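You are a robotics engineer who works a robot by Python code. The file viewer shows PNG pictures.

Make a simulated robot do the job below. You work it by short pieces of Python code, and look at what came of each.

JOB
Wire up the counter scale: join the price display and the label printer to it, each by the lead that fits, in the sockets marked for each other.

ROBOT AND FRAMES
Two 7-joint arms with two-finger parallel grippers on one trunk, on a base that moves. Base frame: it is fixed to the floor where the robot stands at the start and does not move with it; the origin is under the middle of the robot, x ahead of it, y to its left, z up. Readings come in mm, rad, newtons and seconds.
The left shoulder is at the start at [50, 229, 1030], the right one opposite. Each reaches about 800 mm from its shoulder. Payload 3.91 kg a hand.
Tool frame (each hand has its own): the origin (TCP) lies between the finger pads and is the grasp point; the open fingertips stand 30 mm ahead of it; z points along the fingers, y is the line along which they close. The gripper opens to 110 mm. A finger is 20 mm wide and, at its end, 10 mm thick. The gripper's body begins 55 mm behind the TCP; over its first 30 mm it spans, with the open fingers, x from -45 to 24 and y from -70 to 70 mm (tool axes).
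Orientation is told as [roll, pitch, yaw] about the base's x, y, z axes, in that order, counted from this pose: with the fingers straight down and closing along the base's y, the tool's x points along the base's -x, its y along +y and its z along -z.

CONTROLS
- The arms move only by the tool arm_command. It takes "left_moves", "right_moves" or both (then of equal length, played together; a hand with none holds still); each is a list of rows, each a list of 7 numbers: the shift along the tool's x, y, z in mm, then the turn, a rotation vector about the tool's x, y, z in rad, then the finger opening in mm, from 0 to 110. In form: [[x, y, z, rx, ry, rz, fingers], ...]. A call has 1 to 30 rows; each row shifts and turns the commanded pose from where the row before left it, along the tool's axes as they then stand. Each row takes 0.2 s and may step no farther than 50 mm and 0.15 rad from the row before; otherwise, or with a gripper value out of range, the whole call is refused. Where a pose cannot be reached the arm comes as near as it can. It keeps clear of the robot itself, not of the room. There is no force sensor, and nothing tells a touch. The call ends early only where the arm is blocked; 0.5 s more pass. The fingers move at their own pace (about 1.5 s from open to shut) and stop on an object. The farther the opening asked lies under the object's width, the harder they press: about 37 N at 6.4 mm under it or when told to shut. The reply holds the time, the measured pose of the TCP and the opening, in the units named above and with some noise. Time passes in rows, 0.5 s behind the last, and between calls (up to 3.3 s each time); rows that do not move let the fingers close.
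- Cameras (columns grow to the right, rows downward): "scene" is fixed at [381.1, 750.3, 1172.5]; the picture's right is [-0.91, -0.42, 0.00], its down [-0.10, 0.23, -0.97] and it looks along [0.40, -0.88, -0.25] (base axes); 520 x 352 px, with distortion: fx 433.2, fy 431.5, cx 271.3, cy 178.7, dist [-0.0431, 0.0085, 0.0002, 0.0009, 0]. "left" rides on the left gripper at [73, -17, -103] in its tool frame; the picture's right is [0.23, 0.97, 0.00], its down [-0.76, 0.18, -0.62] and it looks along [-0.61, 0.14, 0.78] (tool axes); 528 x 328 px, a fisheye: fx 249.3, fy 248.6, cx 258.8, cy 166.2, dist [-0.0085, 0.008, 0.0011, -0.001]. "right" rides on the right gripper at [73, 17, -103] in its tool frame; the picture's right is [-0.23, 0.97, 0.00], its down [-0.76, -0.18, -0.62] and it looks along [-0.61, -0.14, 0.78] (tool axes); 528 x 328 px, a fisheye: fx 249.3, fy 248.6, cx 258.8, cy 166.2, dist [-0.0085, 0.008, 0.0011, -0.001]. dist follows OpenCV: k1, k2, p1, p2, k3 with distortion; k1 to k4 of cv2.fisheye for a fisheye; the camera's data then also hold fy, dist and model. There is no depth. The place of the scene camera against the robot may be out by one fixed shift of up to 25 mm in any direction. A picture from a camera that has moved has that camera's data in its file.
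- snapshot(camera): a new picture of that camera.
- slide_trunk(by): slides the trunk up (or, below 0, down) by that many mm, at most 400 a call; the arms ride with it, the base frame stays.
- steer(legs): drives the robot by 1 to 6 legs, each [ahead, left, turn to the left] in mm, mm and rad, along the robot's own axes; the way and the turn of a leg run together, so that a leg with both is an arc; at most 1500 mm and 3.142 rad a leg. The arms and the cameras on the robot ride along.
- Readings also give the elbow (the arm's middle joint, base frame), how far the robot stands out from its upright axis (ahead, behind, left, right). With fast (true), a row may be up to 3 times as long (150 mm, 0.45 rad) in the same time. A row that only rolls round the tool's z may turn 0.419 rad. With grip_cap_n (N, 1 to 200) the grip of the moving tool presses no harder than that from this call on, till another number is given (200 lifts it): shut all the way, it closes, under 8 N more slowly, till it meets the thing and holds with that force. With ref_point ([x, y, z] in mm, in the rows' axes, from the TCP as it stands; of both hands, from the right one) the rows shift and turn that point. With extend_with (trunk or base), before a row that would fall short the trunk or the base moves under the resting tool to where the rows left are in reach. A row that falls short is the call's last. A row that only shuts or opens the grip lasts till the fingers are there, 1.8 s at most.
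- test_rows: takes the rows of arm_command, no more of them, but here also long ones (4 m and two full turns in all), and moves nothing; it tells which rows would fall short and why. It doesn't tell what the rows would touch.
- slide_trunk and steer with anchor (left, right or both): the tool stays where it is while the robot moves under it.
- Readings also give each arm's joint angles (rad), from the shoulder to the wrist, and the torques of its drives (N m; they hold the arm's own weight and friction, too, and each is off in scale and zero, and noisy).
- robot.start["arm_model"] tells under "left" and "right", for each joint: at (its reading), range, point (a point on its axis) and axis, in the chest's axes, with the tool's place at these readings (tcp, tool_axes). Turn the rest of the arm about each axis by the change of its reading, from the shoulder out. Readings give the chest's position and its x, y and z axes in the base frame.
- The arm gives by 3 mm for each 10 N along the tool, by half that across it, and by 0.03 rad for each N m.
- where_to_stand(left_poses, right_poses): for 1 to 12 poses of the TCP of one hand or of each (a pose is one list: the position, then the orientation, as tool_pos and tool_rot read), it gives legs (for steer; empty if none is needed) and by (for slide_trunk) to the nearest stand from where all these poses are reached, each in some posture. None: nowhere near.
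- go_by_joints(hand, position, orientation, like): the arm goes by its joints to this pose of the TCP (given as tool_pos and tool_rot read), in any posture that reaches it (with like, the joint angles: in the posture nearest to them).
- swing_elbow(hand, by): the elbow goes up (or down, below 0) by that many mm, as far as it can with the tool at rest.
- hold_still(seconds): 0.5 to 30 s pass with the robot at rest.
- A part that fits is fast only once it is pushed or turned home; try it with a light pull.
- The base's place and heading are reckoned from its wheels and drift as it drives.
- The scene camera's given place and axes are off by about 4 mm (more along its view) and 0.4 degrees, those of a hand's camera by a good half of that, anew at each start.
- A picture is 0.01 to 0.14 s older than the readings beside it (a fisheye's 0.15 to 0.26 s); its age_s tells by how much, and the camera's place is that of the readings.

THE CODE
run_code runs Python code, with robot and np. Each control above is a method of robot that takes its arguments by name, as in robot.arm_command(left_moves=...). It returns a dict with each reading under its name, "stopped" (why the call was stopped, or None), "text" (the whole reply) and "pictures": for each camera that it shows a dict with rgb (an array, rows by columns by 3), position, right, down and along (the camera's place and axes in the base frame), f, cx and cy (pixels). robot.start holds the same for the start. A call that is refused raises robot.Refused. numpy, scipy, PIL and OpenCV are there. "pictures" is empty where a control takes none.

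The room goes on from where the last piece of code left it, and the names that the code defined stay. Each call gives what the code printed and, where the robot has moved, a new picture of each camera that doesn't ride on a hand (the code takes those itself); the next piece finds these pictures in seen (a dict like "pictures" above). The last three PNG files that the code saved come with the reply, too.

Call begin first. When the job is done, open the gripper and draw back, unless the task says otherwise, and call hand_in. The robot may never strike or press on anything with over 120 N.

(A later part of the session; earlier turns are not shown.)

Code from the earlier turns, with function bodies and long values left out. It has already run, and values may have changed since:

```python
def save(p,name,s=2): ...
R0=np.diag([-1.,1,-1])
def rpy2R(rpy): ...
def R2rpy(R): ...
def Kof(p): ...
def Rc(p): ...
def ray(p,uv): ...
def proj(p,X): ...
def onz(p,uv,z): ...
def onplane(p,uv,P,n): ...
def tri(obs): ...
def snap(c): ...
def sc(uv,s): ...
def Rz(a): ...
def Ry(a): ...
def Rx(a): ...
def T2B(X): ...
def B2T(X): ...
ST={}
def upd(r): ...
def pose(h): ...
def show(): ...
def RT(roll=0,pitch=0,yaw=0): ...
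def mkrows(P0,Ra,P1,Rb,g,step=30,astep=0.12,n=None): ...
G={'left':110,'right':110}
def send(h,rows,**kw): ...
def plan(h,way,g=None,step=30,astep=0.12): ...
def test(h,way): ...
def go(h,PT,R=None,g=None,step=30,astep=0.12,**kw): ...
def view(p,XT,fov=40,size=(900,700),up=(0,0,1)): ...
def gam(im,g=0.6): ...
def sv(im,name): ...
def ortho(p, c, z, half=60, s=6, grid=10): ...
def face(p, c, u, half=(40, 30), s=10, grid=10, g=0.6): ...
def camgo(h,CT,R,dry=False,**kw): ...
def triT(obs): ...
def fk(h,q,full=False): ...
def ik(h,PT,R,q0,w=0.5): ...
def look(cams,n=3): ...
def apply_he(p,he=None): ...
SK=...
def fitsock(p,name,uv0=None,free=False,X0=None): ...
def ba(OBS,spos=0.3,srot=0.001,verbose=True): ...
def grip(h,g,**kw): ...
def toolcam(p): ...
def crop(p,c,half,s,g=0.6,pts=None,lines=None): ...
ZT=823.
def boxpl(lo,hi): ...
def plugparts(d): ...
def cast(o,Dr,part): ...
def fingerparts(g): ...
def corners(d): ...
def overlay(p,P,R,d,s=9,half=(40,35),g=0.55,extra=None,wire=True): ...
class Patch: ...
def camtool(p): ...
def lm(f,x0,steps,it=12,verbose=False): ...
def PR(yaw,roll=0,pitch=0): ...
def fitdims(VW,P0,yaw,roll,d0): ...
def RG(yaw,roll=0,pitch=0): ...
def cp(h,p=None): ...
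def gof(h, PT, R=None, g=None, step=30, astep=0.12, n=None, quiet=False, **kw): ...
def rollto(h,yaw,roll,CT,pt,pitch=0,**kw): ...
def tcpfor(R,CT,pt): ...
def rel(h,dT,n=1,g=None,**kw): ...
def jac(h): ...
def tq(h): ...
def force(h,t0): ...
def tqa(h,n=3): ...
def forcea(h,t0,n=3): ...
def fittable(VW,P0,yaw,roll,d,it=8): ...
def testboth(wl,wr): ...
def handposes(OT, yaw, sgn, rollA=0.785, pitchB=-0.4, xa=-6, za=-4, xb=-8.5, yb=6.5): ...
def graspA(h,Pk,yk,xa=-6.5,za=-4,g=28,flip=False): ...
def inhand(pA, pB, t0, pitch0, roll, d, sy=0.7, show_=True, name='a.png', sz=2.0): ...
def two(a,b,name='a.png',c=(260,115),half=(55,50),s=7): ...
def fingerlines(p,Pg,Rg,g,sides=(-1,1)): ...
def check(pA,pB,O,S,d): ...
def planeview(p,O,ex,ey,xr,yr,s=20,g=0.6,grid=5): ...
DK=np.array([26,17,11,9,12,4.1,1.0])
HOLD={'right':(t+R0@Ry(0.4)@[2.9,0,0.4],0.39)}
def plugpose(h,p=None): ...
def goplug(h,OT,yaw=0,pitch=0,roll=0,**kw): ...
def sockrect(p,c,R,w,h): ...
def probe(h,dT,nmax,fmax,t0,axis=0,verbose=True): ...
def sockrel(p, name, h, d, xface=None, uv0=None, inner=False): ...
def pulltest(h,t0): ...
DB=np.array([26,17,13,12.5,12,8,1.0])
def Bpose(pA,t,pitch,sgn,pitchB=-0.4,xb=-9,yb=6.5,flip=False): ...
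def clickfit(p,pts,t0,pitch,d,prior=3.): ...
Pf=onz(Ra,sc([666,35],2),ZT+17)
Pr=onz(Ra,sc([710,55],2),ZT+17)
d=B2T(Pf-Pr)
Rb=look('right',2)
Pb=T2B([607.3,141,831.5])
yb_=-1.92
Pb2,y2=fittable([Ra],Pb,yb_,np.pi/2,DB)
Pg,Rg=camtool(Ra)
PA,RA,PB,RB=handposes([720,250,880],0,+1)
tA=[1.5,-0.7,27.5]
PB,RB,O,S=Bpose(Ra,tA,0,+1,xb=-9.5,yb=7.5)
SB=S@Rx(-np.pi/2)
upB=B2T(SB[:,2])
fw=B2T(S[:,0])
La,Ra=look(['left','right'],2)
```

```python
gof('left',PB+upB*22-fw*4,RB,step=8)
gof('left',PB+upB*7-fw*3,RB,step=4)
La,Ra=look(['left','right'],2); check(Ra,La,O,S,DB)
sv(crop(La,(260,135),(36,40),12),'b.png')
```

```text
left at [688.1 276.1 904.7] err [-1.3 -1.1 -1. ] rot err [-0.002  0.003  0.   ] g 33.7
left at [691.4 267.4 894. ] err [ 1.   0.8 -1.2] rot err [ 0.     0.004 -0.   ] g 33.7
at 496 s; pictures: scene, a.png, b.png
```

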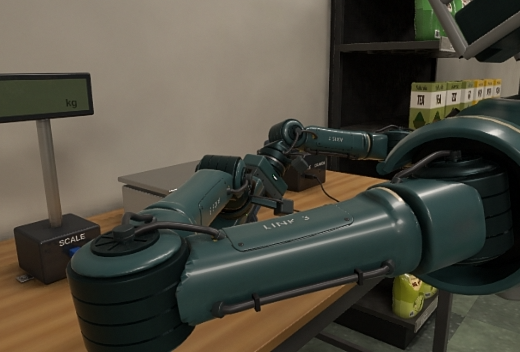

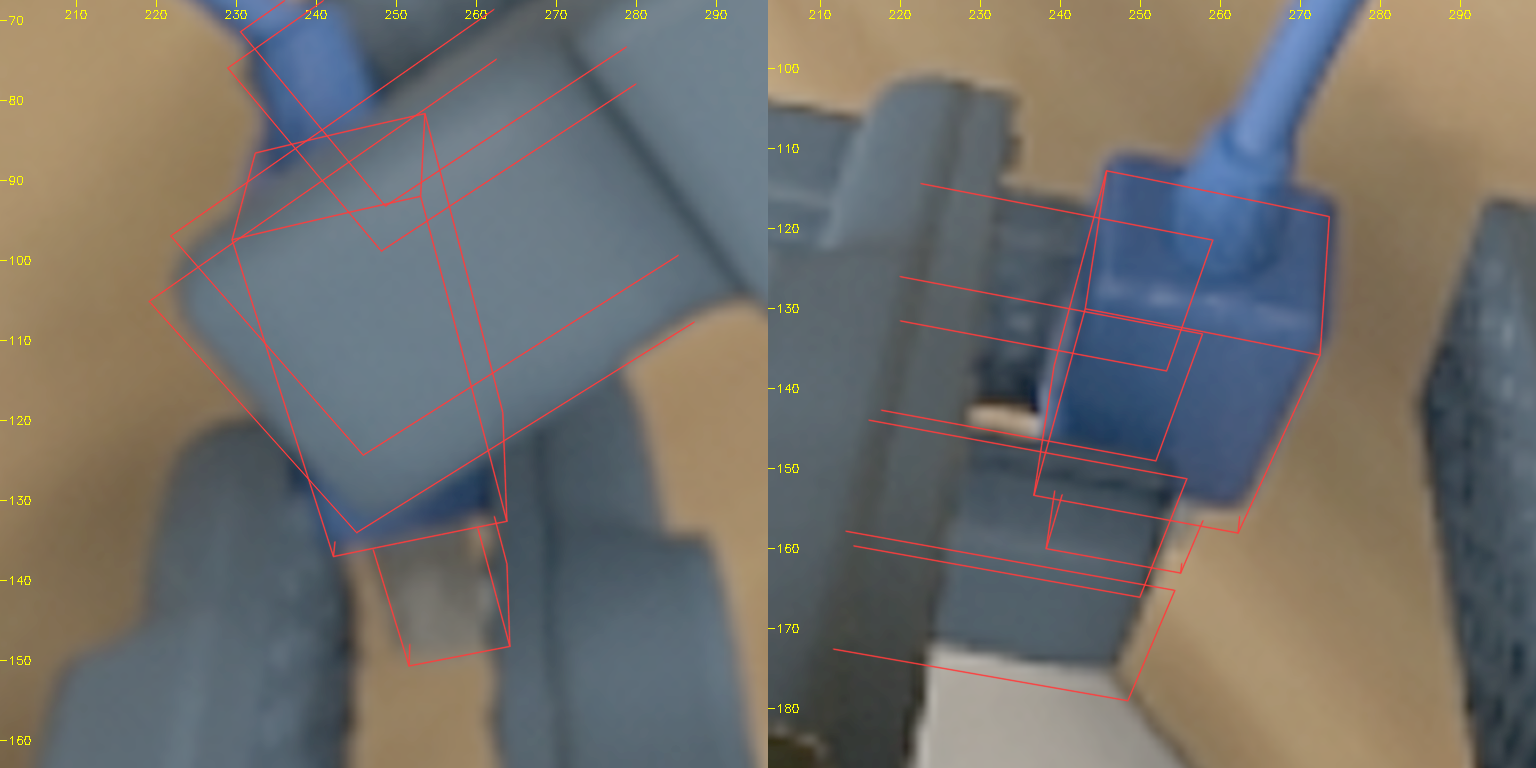

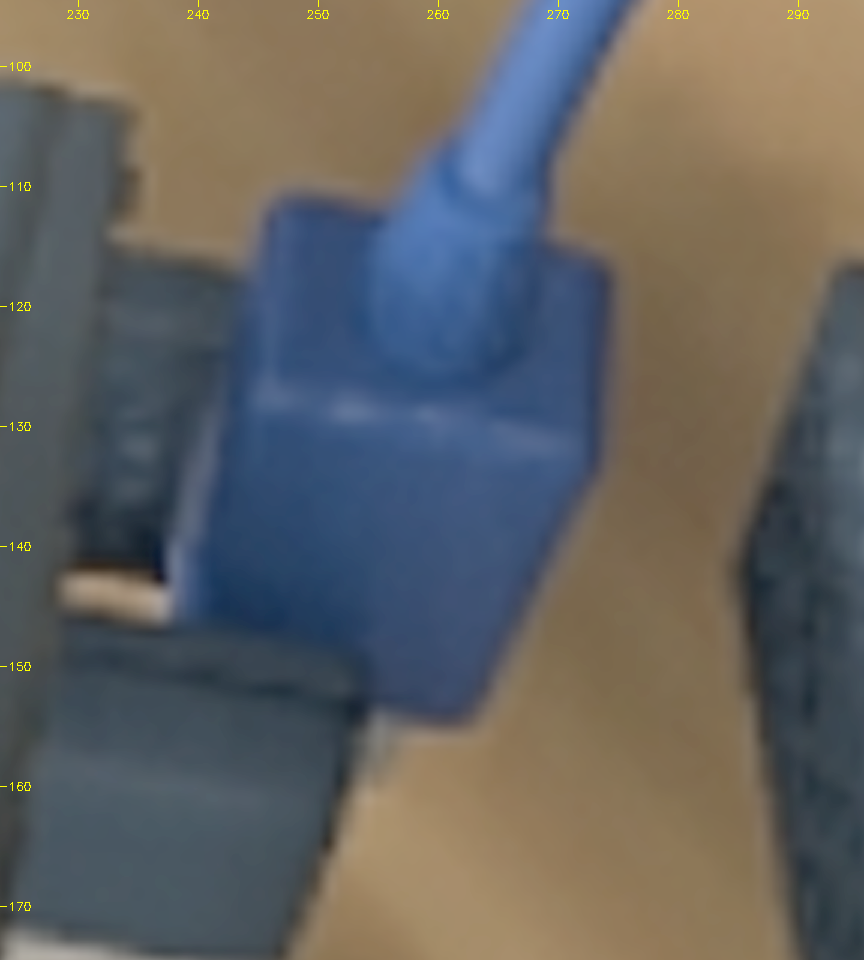

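```python
Pg,Rg=camtool(La); tnow=Rg.T@(O-Pg); print('by poses',tnow)
tn=clickfit(La,[((1,-1,-1),(245.9,109.8)),((1,1,-1),(274.7,115.7)),((1,-1,1),(243.2,127)),((1,1,1),(273.7,133)),((0,1,1),(262.3,155.7))],tnow,0.4,DB)
tw=np.array([-10,0.0,30])+R0@Ry(.4)@[10,0,7.8]; dm=(R0@Ry(.4)).T@(tn-tw); print('move in plug axes',dm)
dm[0]=np.clip(dm[0],0,1.5); mv=R0@Ry(.4)@dm/3; G['left']=28
send('left',[[*map(float,mv),0,0,0,28]]*3)
La,Ra=look(['left','right'],1)
grip('left',0,grip_cap_n=45)
Lb,Rb=look(['left','right'],1)
if 16<ST['left_grip_width']<17.6:
    grip('right',28)
    send('right',[[0,0,-4,0,0,0,28]]*4+[[-2,0,-10,0,0,0,28]]*3)
    G['right']=60; send('right',[[-7,-4,0,0,0,0,60]]*4); send('right',[[0,0,8,0,0,0,60]]*4)
Lc,Rc_=look(['left','right'],3)
sv(np.vstack([np.hstack([crop(p,(260,125),(50,55),5) for p in r]) for r in((La,Lb,Lc),(Ra,Rb,Rc_))]),'b.png')
HOLD['left']=(tw.copy(),0.4)
P,R=plugpose('left',Lc); print(R.T@(Rc_['position']-P))
sv(np.hstack([planeview(Rc_,P-R[:,1]*7,R[:,0],R[:,2],(-22,18),(-16,16)),overlay(Lc,P,R,DB,s=10,half=(36,32))]),'a.png')
```

```text
by poses [-21.102  -1.406  33.751]
t [-18.68  -1.62  33.08] res [ 0.2 -0.  -0.4 -0.1  0.2  0.1 -0.5 -0.   0.5  0.1]
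move in plug axes [-0.803 -1.618 -7.252]
left grip 16.9
right grip 28.1
[ -35.14  -147.417    6.015]
at 505 s; pictures: scene, b.png, a.png
```

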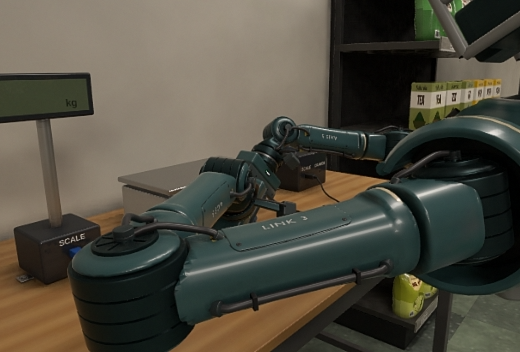

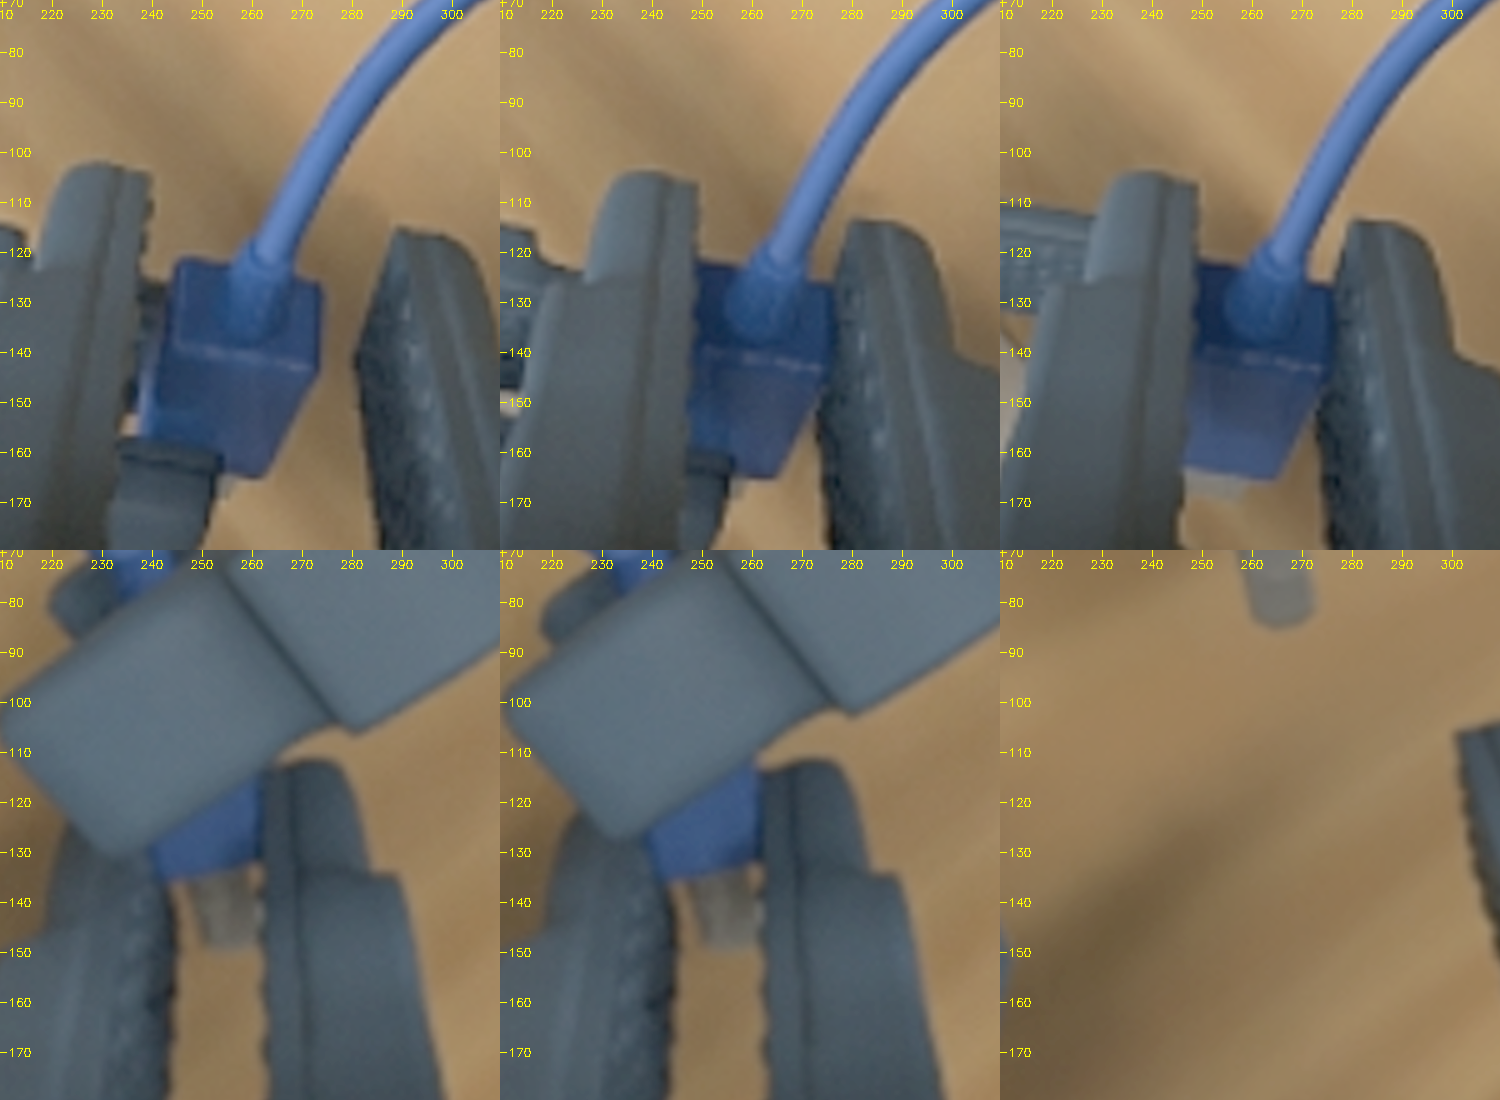

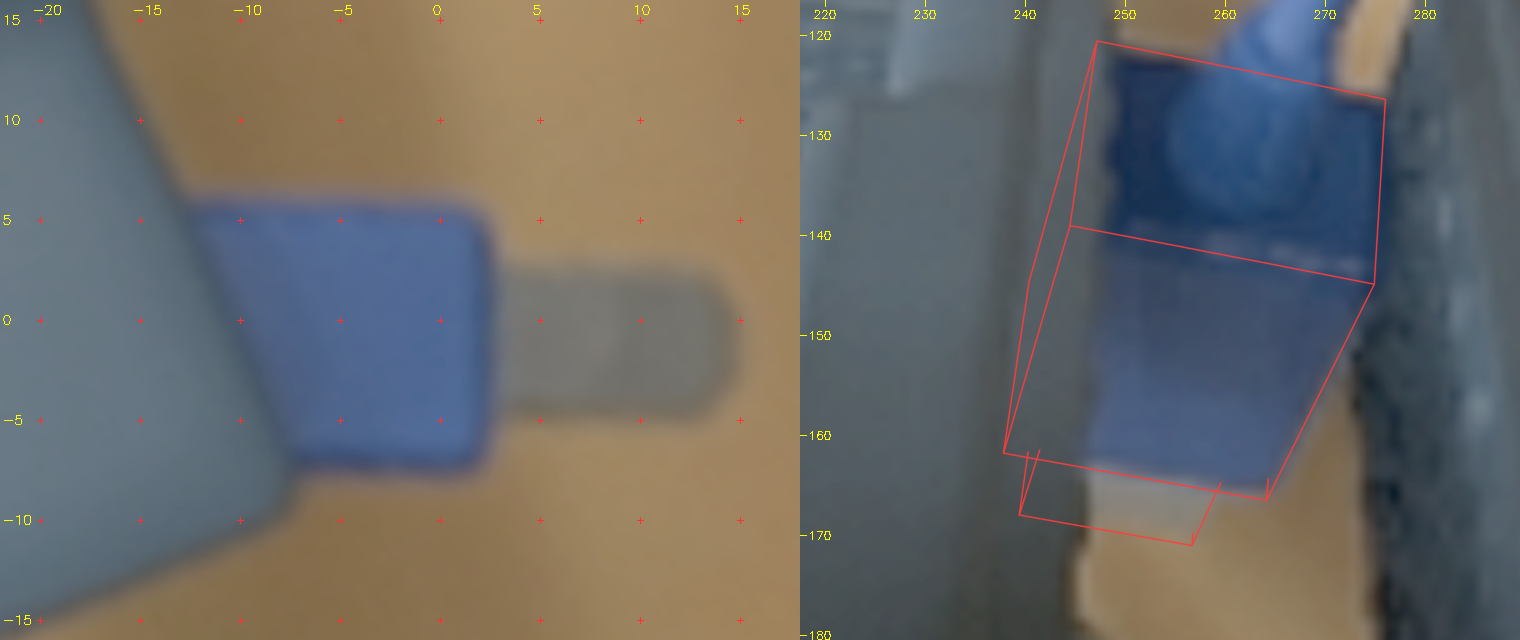

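```python
HOLD['left']=(tw+[0,0.1,0]+R0@Ry(.4)@[0,0,-0.1],0.41)
send('right',[[0,0,-25,0,0,0,60]]*3)
gof('right',[700,20,990],RG(0.4,0,-0.3),g=110)
goplug('left',[780,240,872],step=12,astep=0.08)
goplug('left',[838,236.2-5,865.5-10],step=10)
goplug('left',[861,236.2-5,865.5-10],step=6)
La=look('left',2); P,R=plugpose('left',La); print(B2T(P)); save(La,'left.png')
rel('left',[866-B2T(P)[0],0,0],n=2); t0=tqa('left',4)
lg=probe('left',[1,0,0],9,3.5,t0)
La=look('left',3)
c,P,R=sockrel(La,'DISPLAY','left',DB)
sv(np.hstack([overlay(La,P,R,DB,s=10,half=(36,46),g=0.6,extra=sockrect(La,P+R@c,R,13.2,9.2)),overlay(La,P,R,DB,s=10,half=(36,46),g=0.6,wire=False)]),'a.png')
```

```text
right at [700.3  19.1 989. ] err [ 0.3 -0.9 -1. ] rot err [ 0.003 -0.    -0.003] g 109.6
left at [749.3 240.3 888.3] err [0.4 0.4 0.6] rot err [ 0.001  0.004 -0.006] g 16.9
left at [806.7 230.4 873. ] err [-0.3 -0.7  1.8] rot err [-0.009 -0.001  0.002] g 16.9
left at [830.1 229.9 869.7] err [ 0.2 -1.2 -1.5] rot err [ 0.003 -0.002  0.005] g 16.9
[861.109 230.04  853.907]
0 [866.6 232.1 852.8] [836.4 230.6 868.7] F [-0.1  0.1  0. ]
1 [869.2 229.4 853.8] [837.2 232.  869.1] F [-0.4  0.4  0.3]
2 [868.7 231.1 854.8] [838.2 231.3 869. ] F [ 0.1 -0.3 -0.5]
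3 [869.  231.5 854.9] [838.5 231.7 869. ] F [-1.5 -1.  -0.2]
4 [869.3 231.7 853.9] [838.2 231.5 870.8] F [-4.6  0.7 -0.1]
socket in plug frame [12.5   4.33 11.51] fit 0.12 n 464 world [881.8 236.  865.4] plug axis [ 1.     0.006 -0.003] [-0.006  1.     0.004]
at 523 s; pictures: scene, left.png, a.png
```

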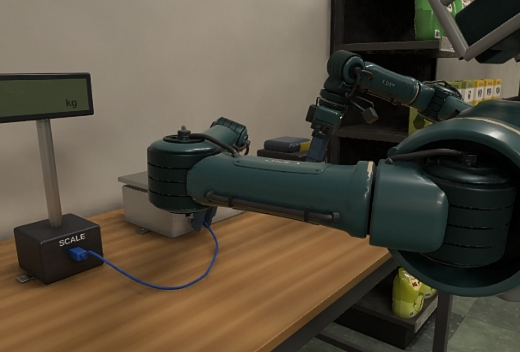

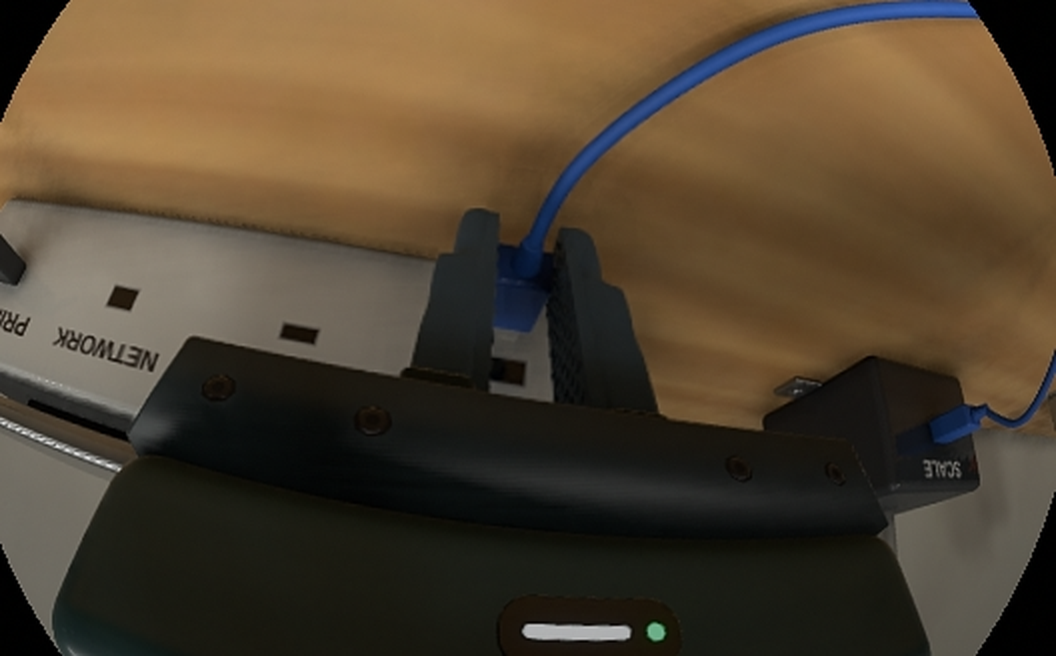

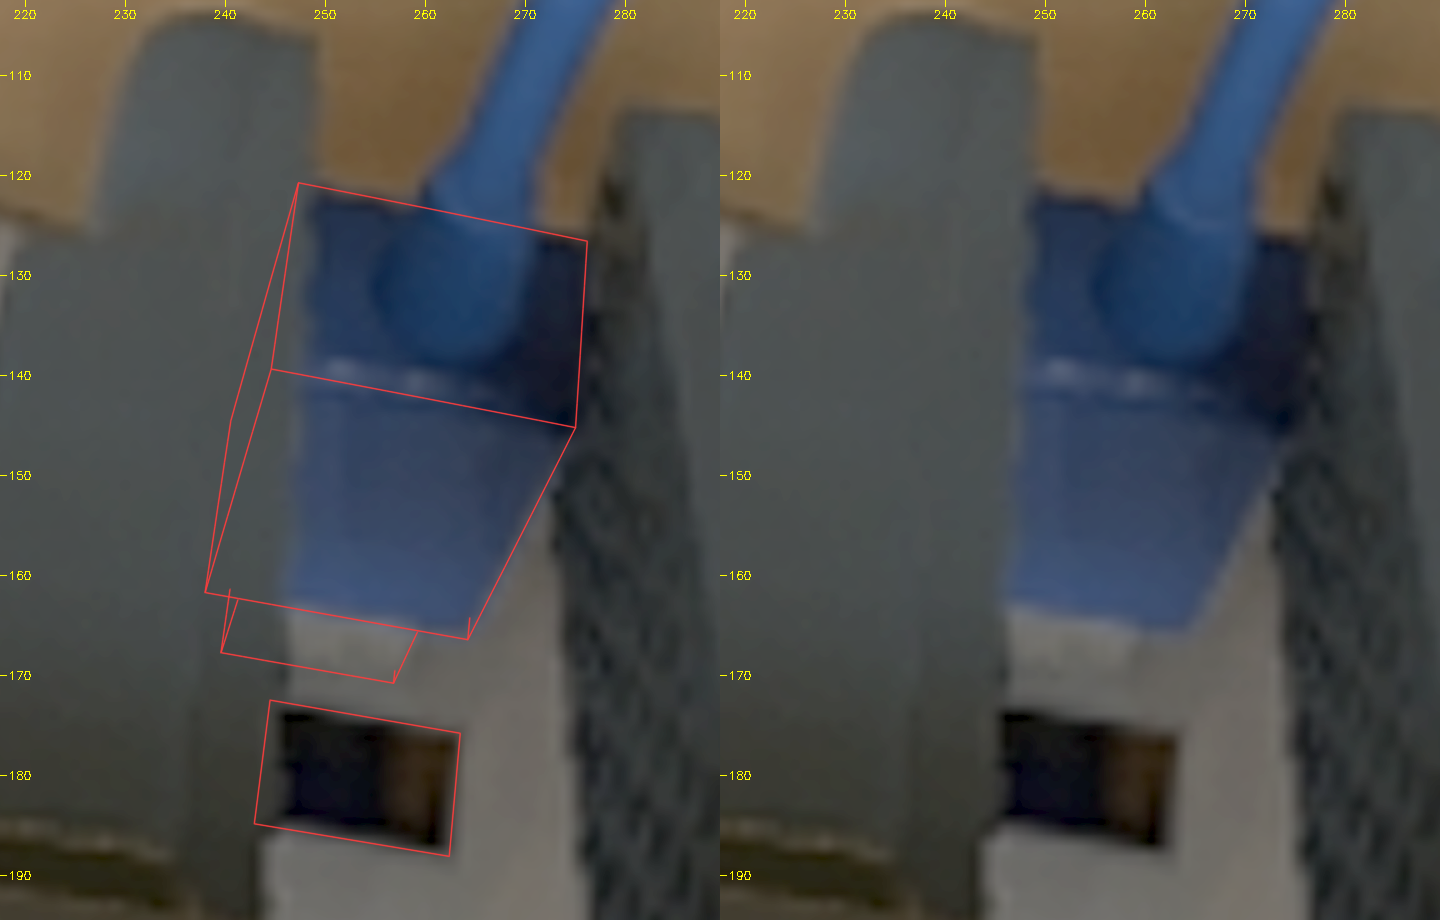

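```python
rel('left',[-3.5,0,0],n=2); rel('left',[0,4.2,11.5],n=3)
t0=tqa('left',4); La=look('left',1)
lg=probe('left',[1,0,0],14,13,t0)
Lb=look('left',2); sv(np.hstack([crop(p,(258,155),(36,40),10,0.6) for p in(La,Lb)]),'a.png')
```

```text
0 [867.6 235.2 865.8] [837.2 235.7 882.2] F [ 0.  -0.   0.3]
1 [869.8 234.8 865. ] [838.1 235.6 881.2] F [-0.5 -0.3  0.4]
2 [871.4 234.8 864.6] [839.5 235.8 880.7] F [-0.3  0.2 -0. ]
3 [870.4 235.2 865.9] [839.7 236.2 880.4] F [ 1.2 -1.1 -0.2]
4 [872.6 235.4 865.6] [840.3 235.8 880.5] F [-1.9  1.9 -0.2]
5 [872.8 236.3 865.1] [841.3 235.3 879.8] F [-2.5  1.7 -0.4]
6 [874.1 235.4 864.9] [842.8 235.8 880.7] F [-3.4  1.3 -0.2]
7 [874.3 235.4 864.9] [843.  235.8 880.7] F [-3.5  1.4 -0.2]
8 [875.7 235.9 865.4] [843.  235.8 880.7] F [-2.8  1.8 -0.3]
9 [875.9 235.1 864.5] [844.8 236.9 880.7] F [-3.5  2.9 -0.3]
10 [875.9 234.9 865. ] [846.4 235.6 881.4] F [-5.7  2.2 -0.1]
11 [876.3 235.  864.9] [846.8 235.6 881.4] F [-6.6  2.3 -0.4]
12 [876.5 234.9 864.9] [846.5 236.7 880.7] F [-7.5  2.5  1.3]
13 [878.4 234.8 864.5] [847.5 235.3 881.4] F [-9.1  2.8 -0.6]
at 541 s; pictures: scene, a.png
```

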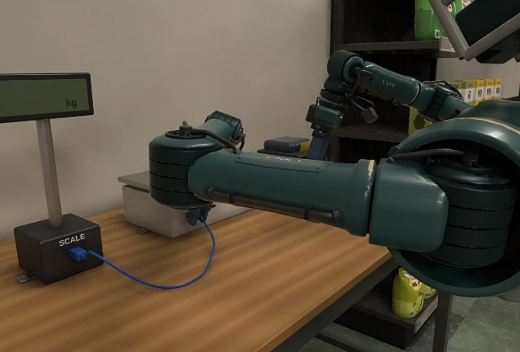

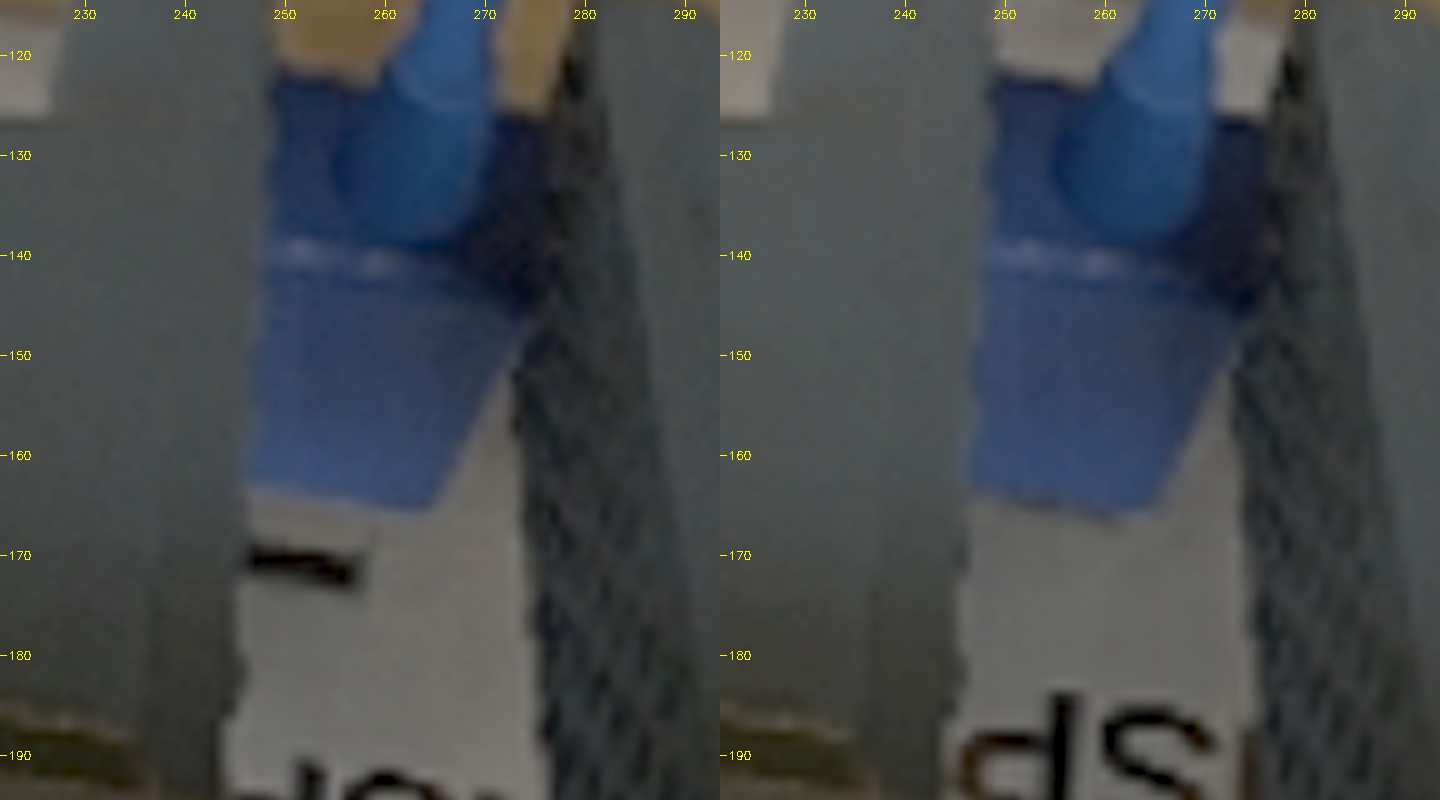

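```python
rel('left',[0,0.4,0])
lg=probe('left',[1,0,0],16,21,t0)
Lb=look('left',2)
pulltest('left',t0)
Lc=look('left',2)
sv(np.hstack([crop(p,(258,155),(36,40),10,0.6) for p in(Lb,Lc)]),'a.png')
```

```text
0 [878.7 234.8 864.4] [847.8 235.3 881.4] F [-10.7   3.   -0.2]
1 [879.4 235.4 865.7] [848.9 235.8 881. ] F [-8.6  2.1 -0.6]
2 [882.  235.  865.7] [850.6 235.7 881.4] F [-8.2  2.3 -0.7]
3 [882.5 236.2 866. ] [851.7 234.  881.2] F [-8.7  2.3 -0.7]
4 [882.5 236.2 866. ] [851.7 234.  881.2] F [-8.6  2.2 -0.5]
5 [882.5 236.2 866. ] [851.9 234.  881.3] F [-11.    2.7  -0.6]
6 [883.4 234.9 865.6] [851.9 234.  881.3] F [-13.9   3.3  -1. ]
7 [883.4 234.9 865.5] [851.9 234.  881.3] F [-17.9   4.5   0.6]
8 [883.4 234.9 865.5] [851.9 234.  881.3] F [-18.2   4.7   0.7]
9 [882.9 235.4 864.5] [852.  233.9 881.4] F [-21.6   5.5   0.7]
pull [882.9 236.3 865.6] [851.8 234.2 881. ] [-3.   0.7 -0.8]
pull [882.5 235.3 864.3] [851.8 234.3 880.9] [-1.4 -1.3 -1.2]
pull [882.4 235.3 864.3] [851.8 234.2 880.9] [ 0.7 -1.1 -1.3]
pull [882.  235.  865.8] [851.7 234.2 880.8] [ 4.1 -1.6 -0.9]
at 559 s; pictures: scene, a.png
```

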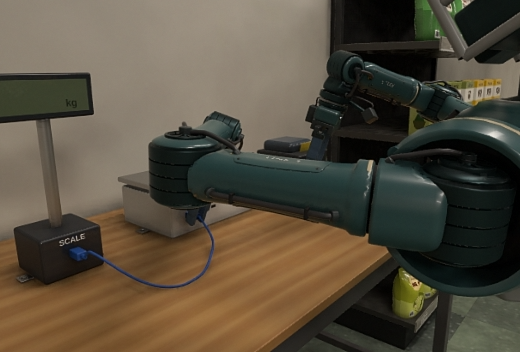

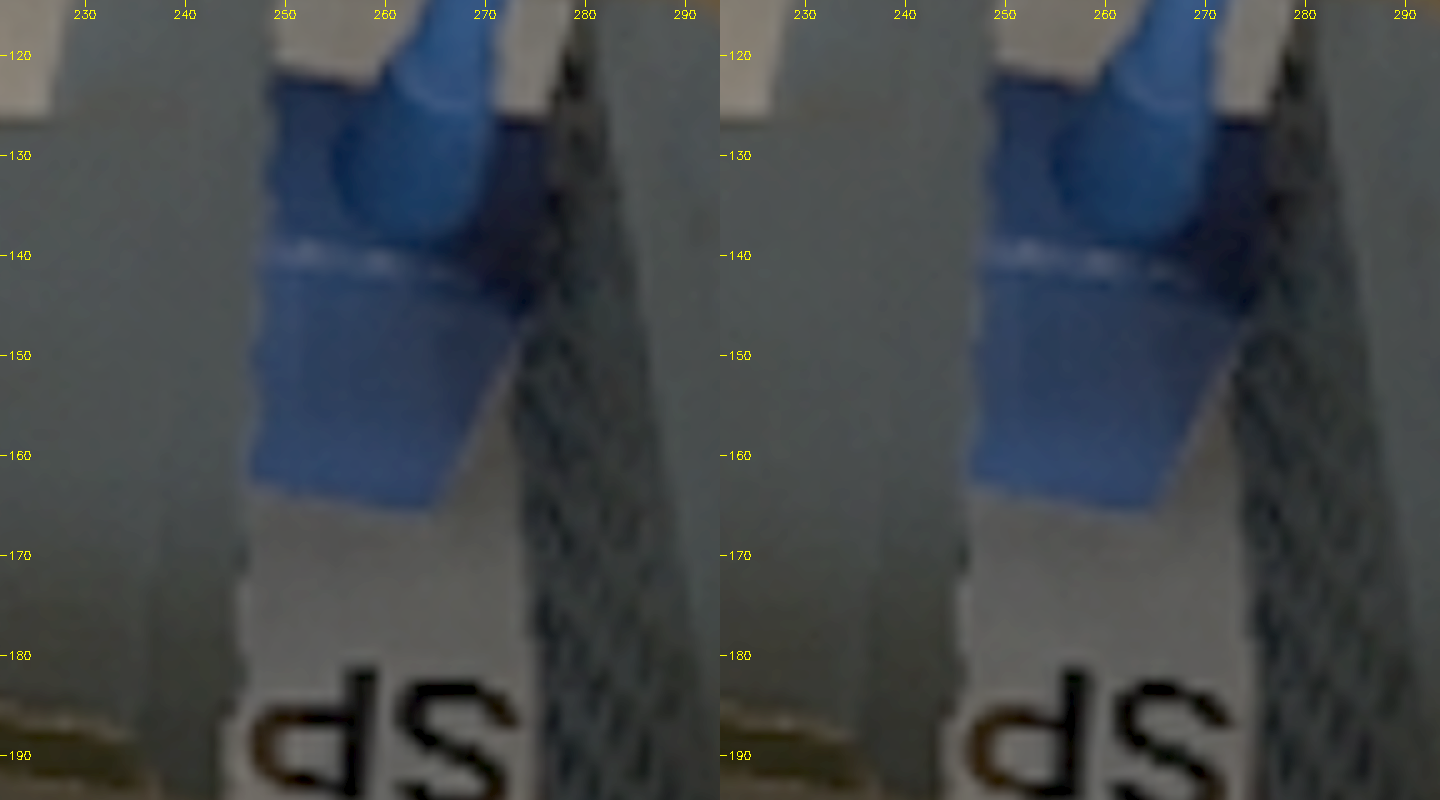

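```python
rel('left',[6.5,0,0],n=3); print(forcea('left',t0,2)); rel('left',[-4.7,0,0],n=3); print(forcea('left',t0,2))
grip('left',40)
rel('left',[-22,0,60],n=6)
gof('left',[815,375,945],RG(0,0,-0.35),g=0)
gof('right',[815,-115,945],RG(0,0,-0.35),g=0)
La,Ra=look(['left','right'],3)
ims=[gam(view(p,SK[n]+[-10,0,3],fov=26,size=(700,480))['rgb'],0.5) for p,n in((La,'disp'),(La,'DISPLAY'),(Ra,'PRINTER'),(Ra,'prn'))]
sv(np.vstack([np.hstack(ims[:2]),np.hstack(ims[2:])]),'a.png'); save(La,'left.png'); save(Ra,'right.png')
```

```text
[-10.956   1.939  -0.636]
[-2.971  0.004  0.644]
left grip 40.1
left at [816.4 376.5 944.4] err [ 1.4  1.5 -0.6] rot err [-0.006  0.001 -0.006] g 0.0
right at [ 815.2 -113.3  947.9] err [0.2 1.7 2.9] rot err [-0.002  0.004  0.004] g 58.0
at 570 s; pictures: scene, a.png, left.png, right.png
```

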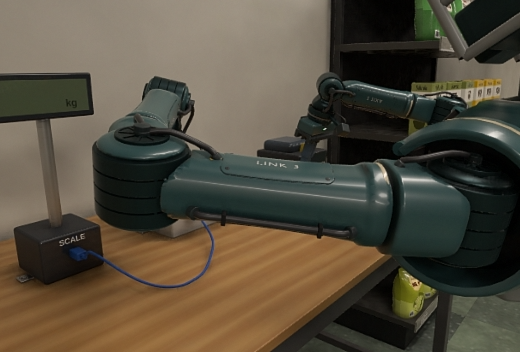

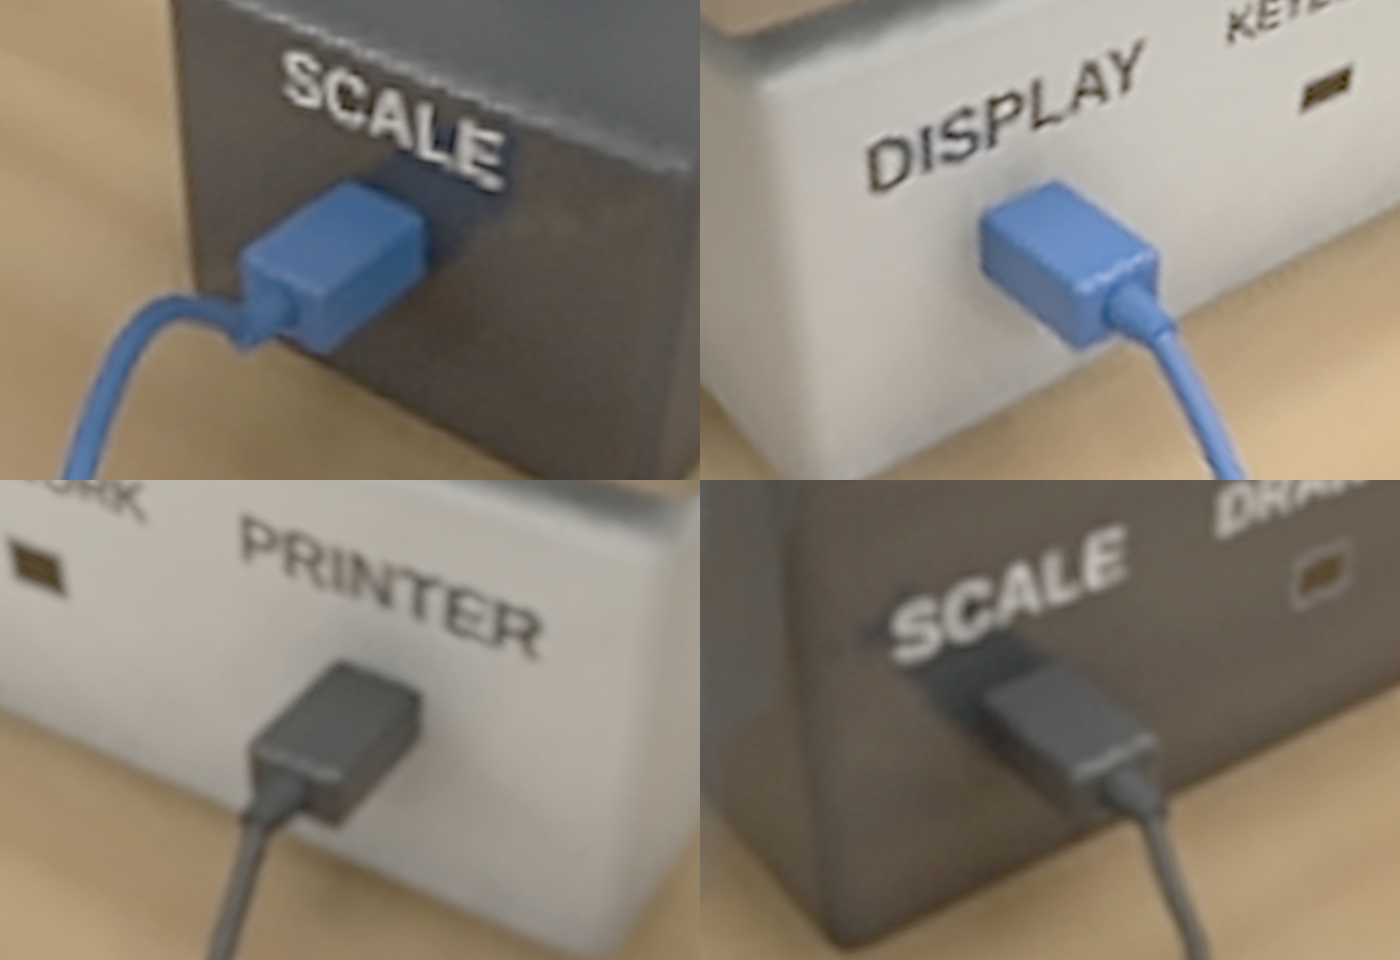

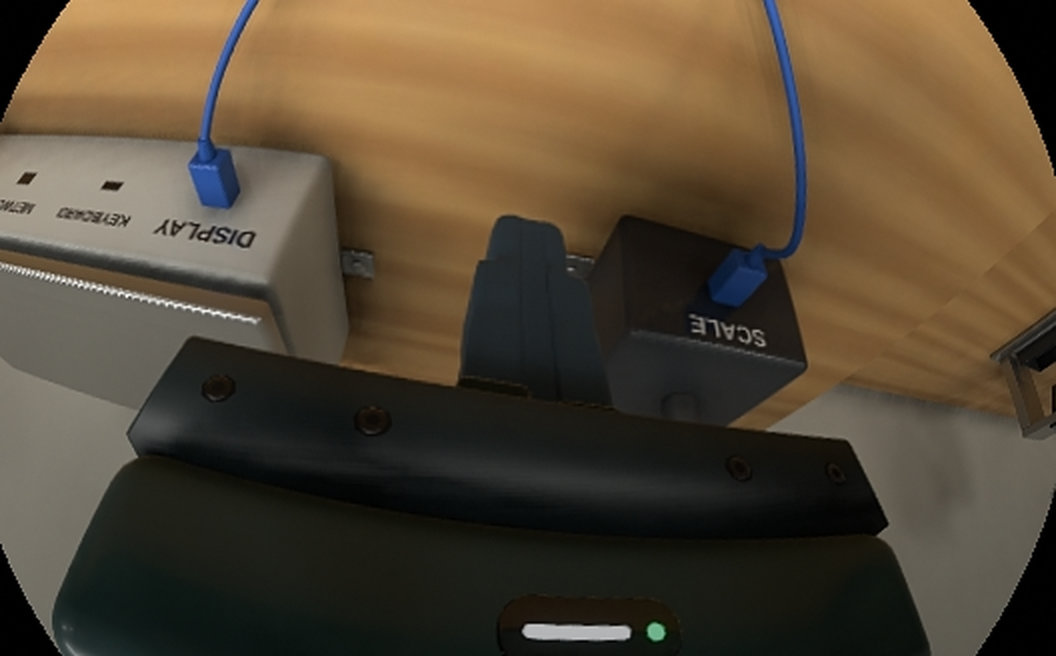

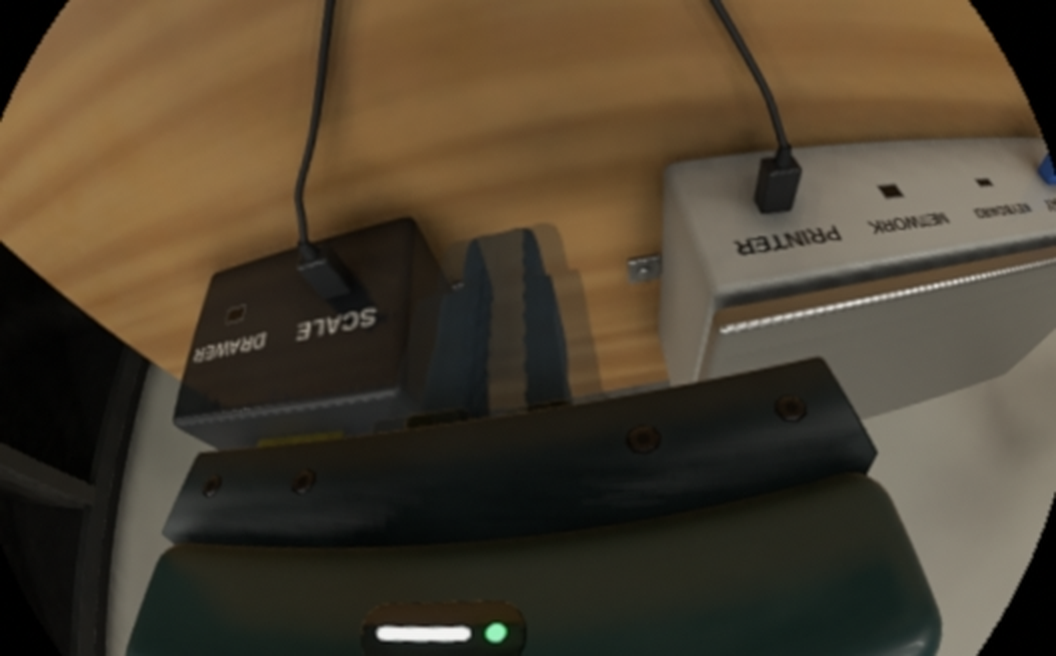

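```python
sv(np.hstack([overlay(p,T2B([882,SK[n][1],865.4]),PR(0),d,s=7,half=(27,27),g=0.5) for p,n,d in((La,'disp',DB),(La,'DISPLAY',DB),(Ra,'PRINTER',DK),(Ra,'prn',DK))]),'a.png')
gof('left',[660,360,1060],RG(0,0,-0.25),g=110)
gof('right',[660,-80,1060],RG(0,0,-0.25),g=110)
La,Ra=look(['left','right'],2); sv(np.hstack([La['rgb'][::-1,::-1],Ra['rgb'][::-1,::-1]]),'b.png')
upd(robot.steer(legs=[[-180,0,0]])); upd(robot.hold_still(seconds=3))
save(snap('scene'),'scene.png',3); show()
```

```text
left at [ 661.   359.8 1059.2] err [ 1.  -0.2 -0.8] rot err [0.002 0.001 0.005] g 109.8
right at [ 659.2  -80.4 1057. ] err [-0.8 -0.4 -3. ] rot err [ 0.001 -0.005  0.003] g 110.0
left T [ 481.4  359.9 1059.6] rpyT [ 0.003 -0.249  0.   ] g 109.8 q [2.033, 0.892, -1.412, 1.934, -1.325, 1.829, -2.051] elb [ 309.  609. 1128.]
right T [ 477.7  -82.2 1057.5] rpyT [ 0.001 -0.25  -0.001] g 110.0 q [1.963, 0.937, -1.33, 1.944, -1.354, 1.868, -2.1] elb [ 298. -321. 1112.]
base [ 67.2 143.7   0. ] -0.26 chest z 1031.7 out [440.0, 295.0, 522.0, 534.0]
at 580 s; pictures: scene, a.png, b.png, scene.png
```

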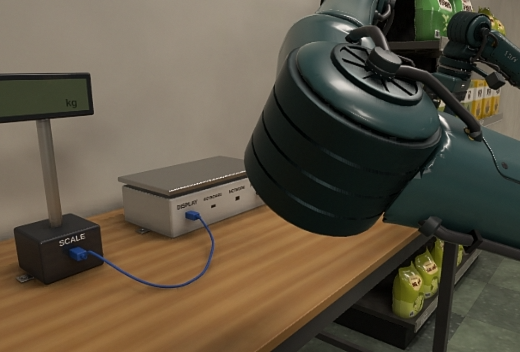

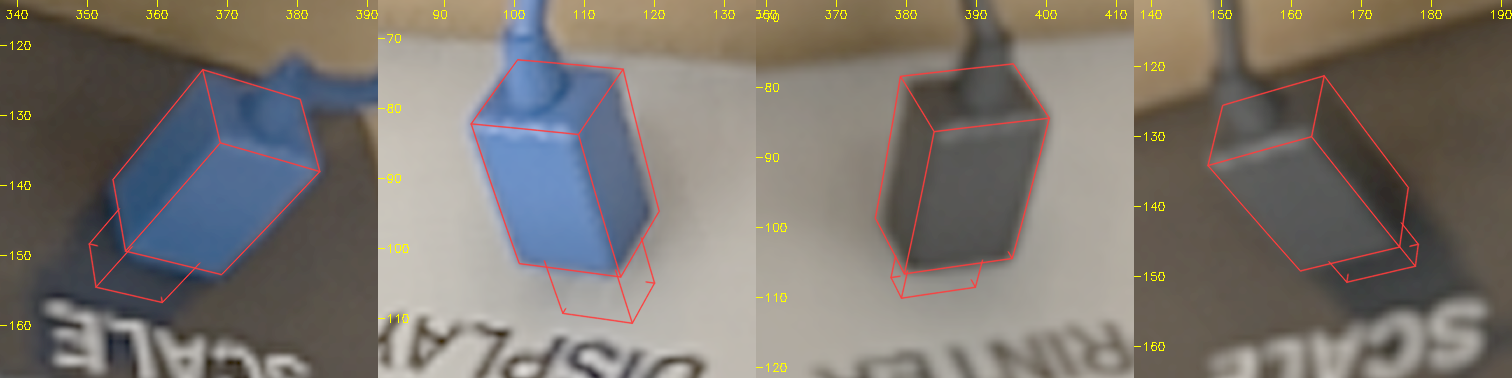

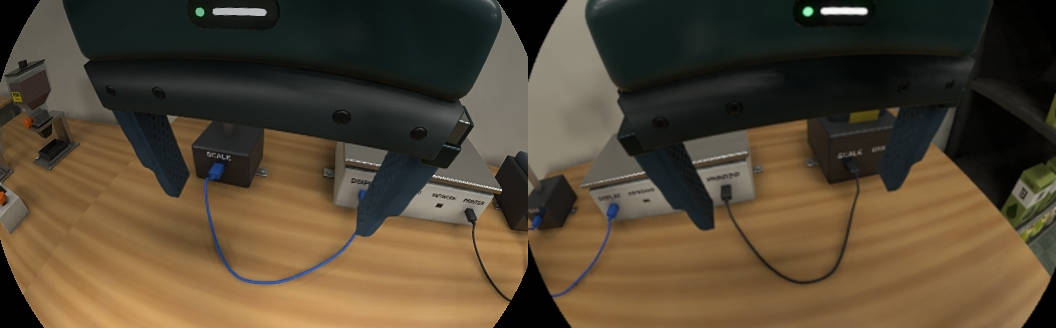

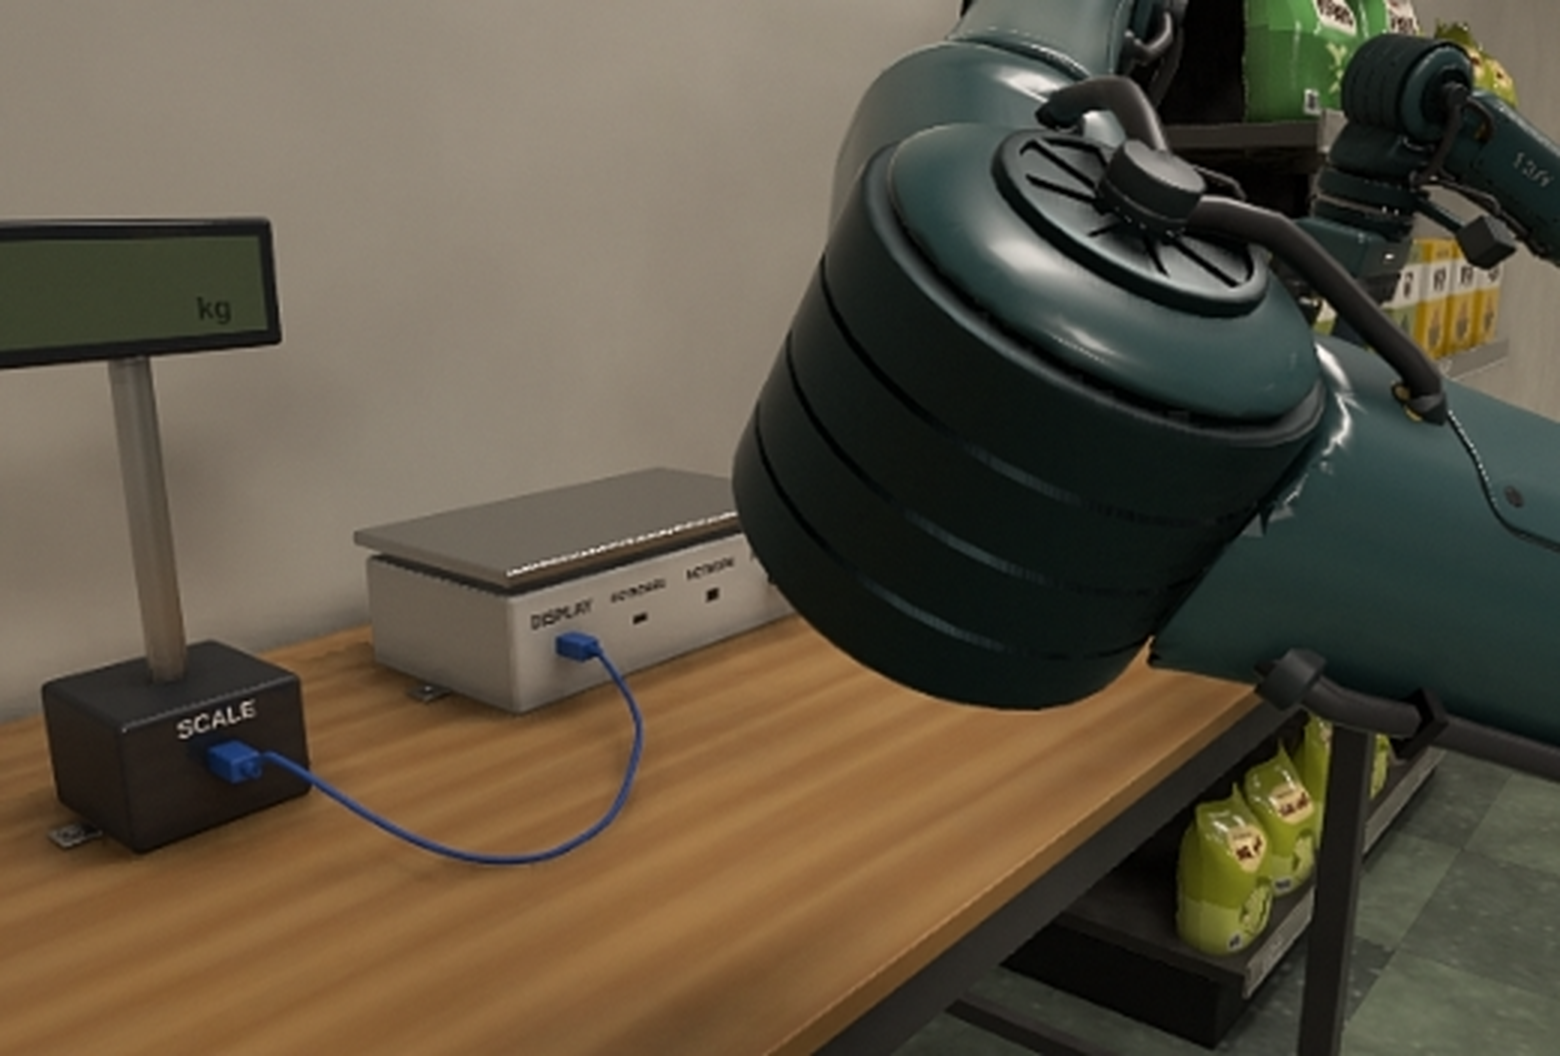

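Request:
hand_in()

```text
Handed in.
```

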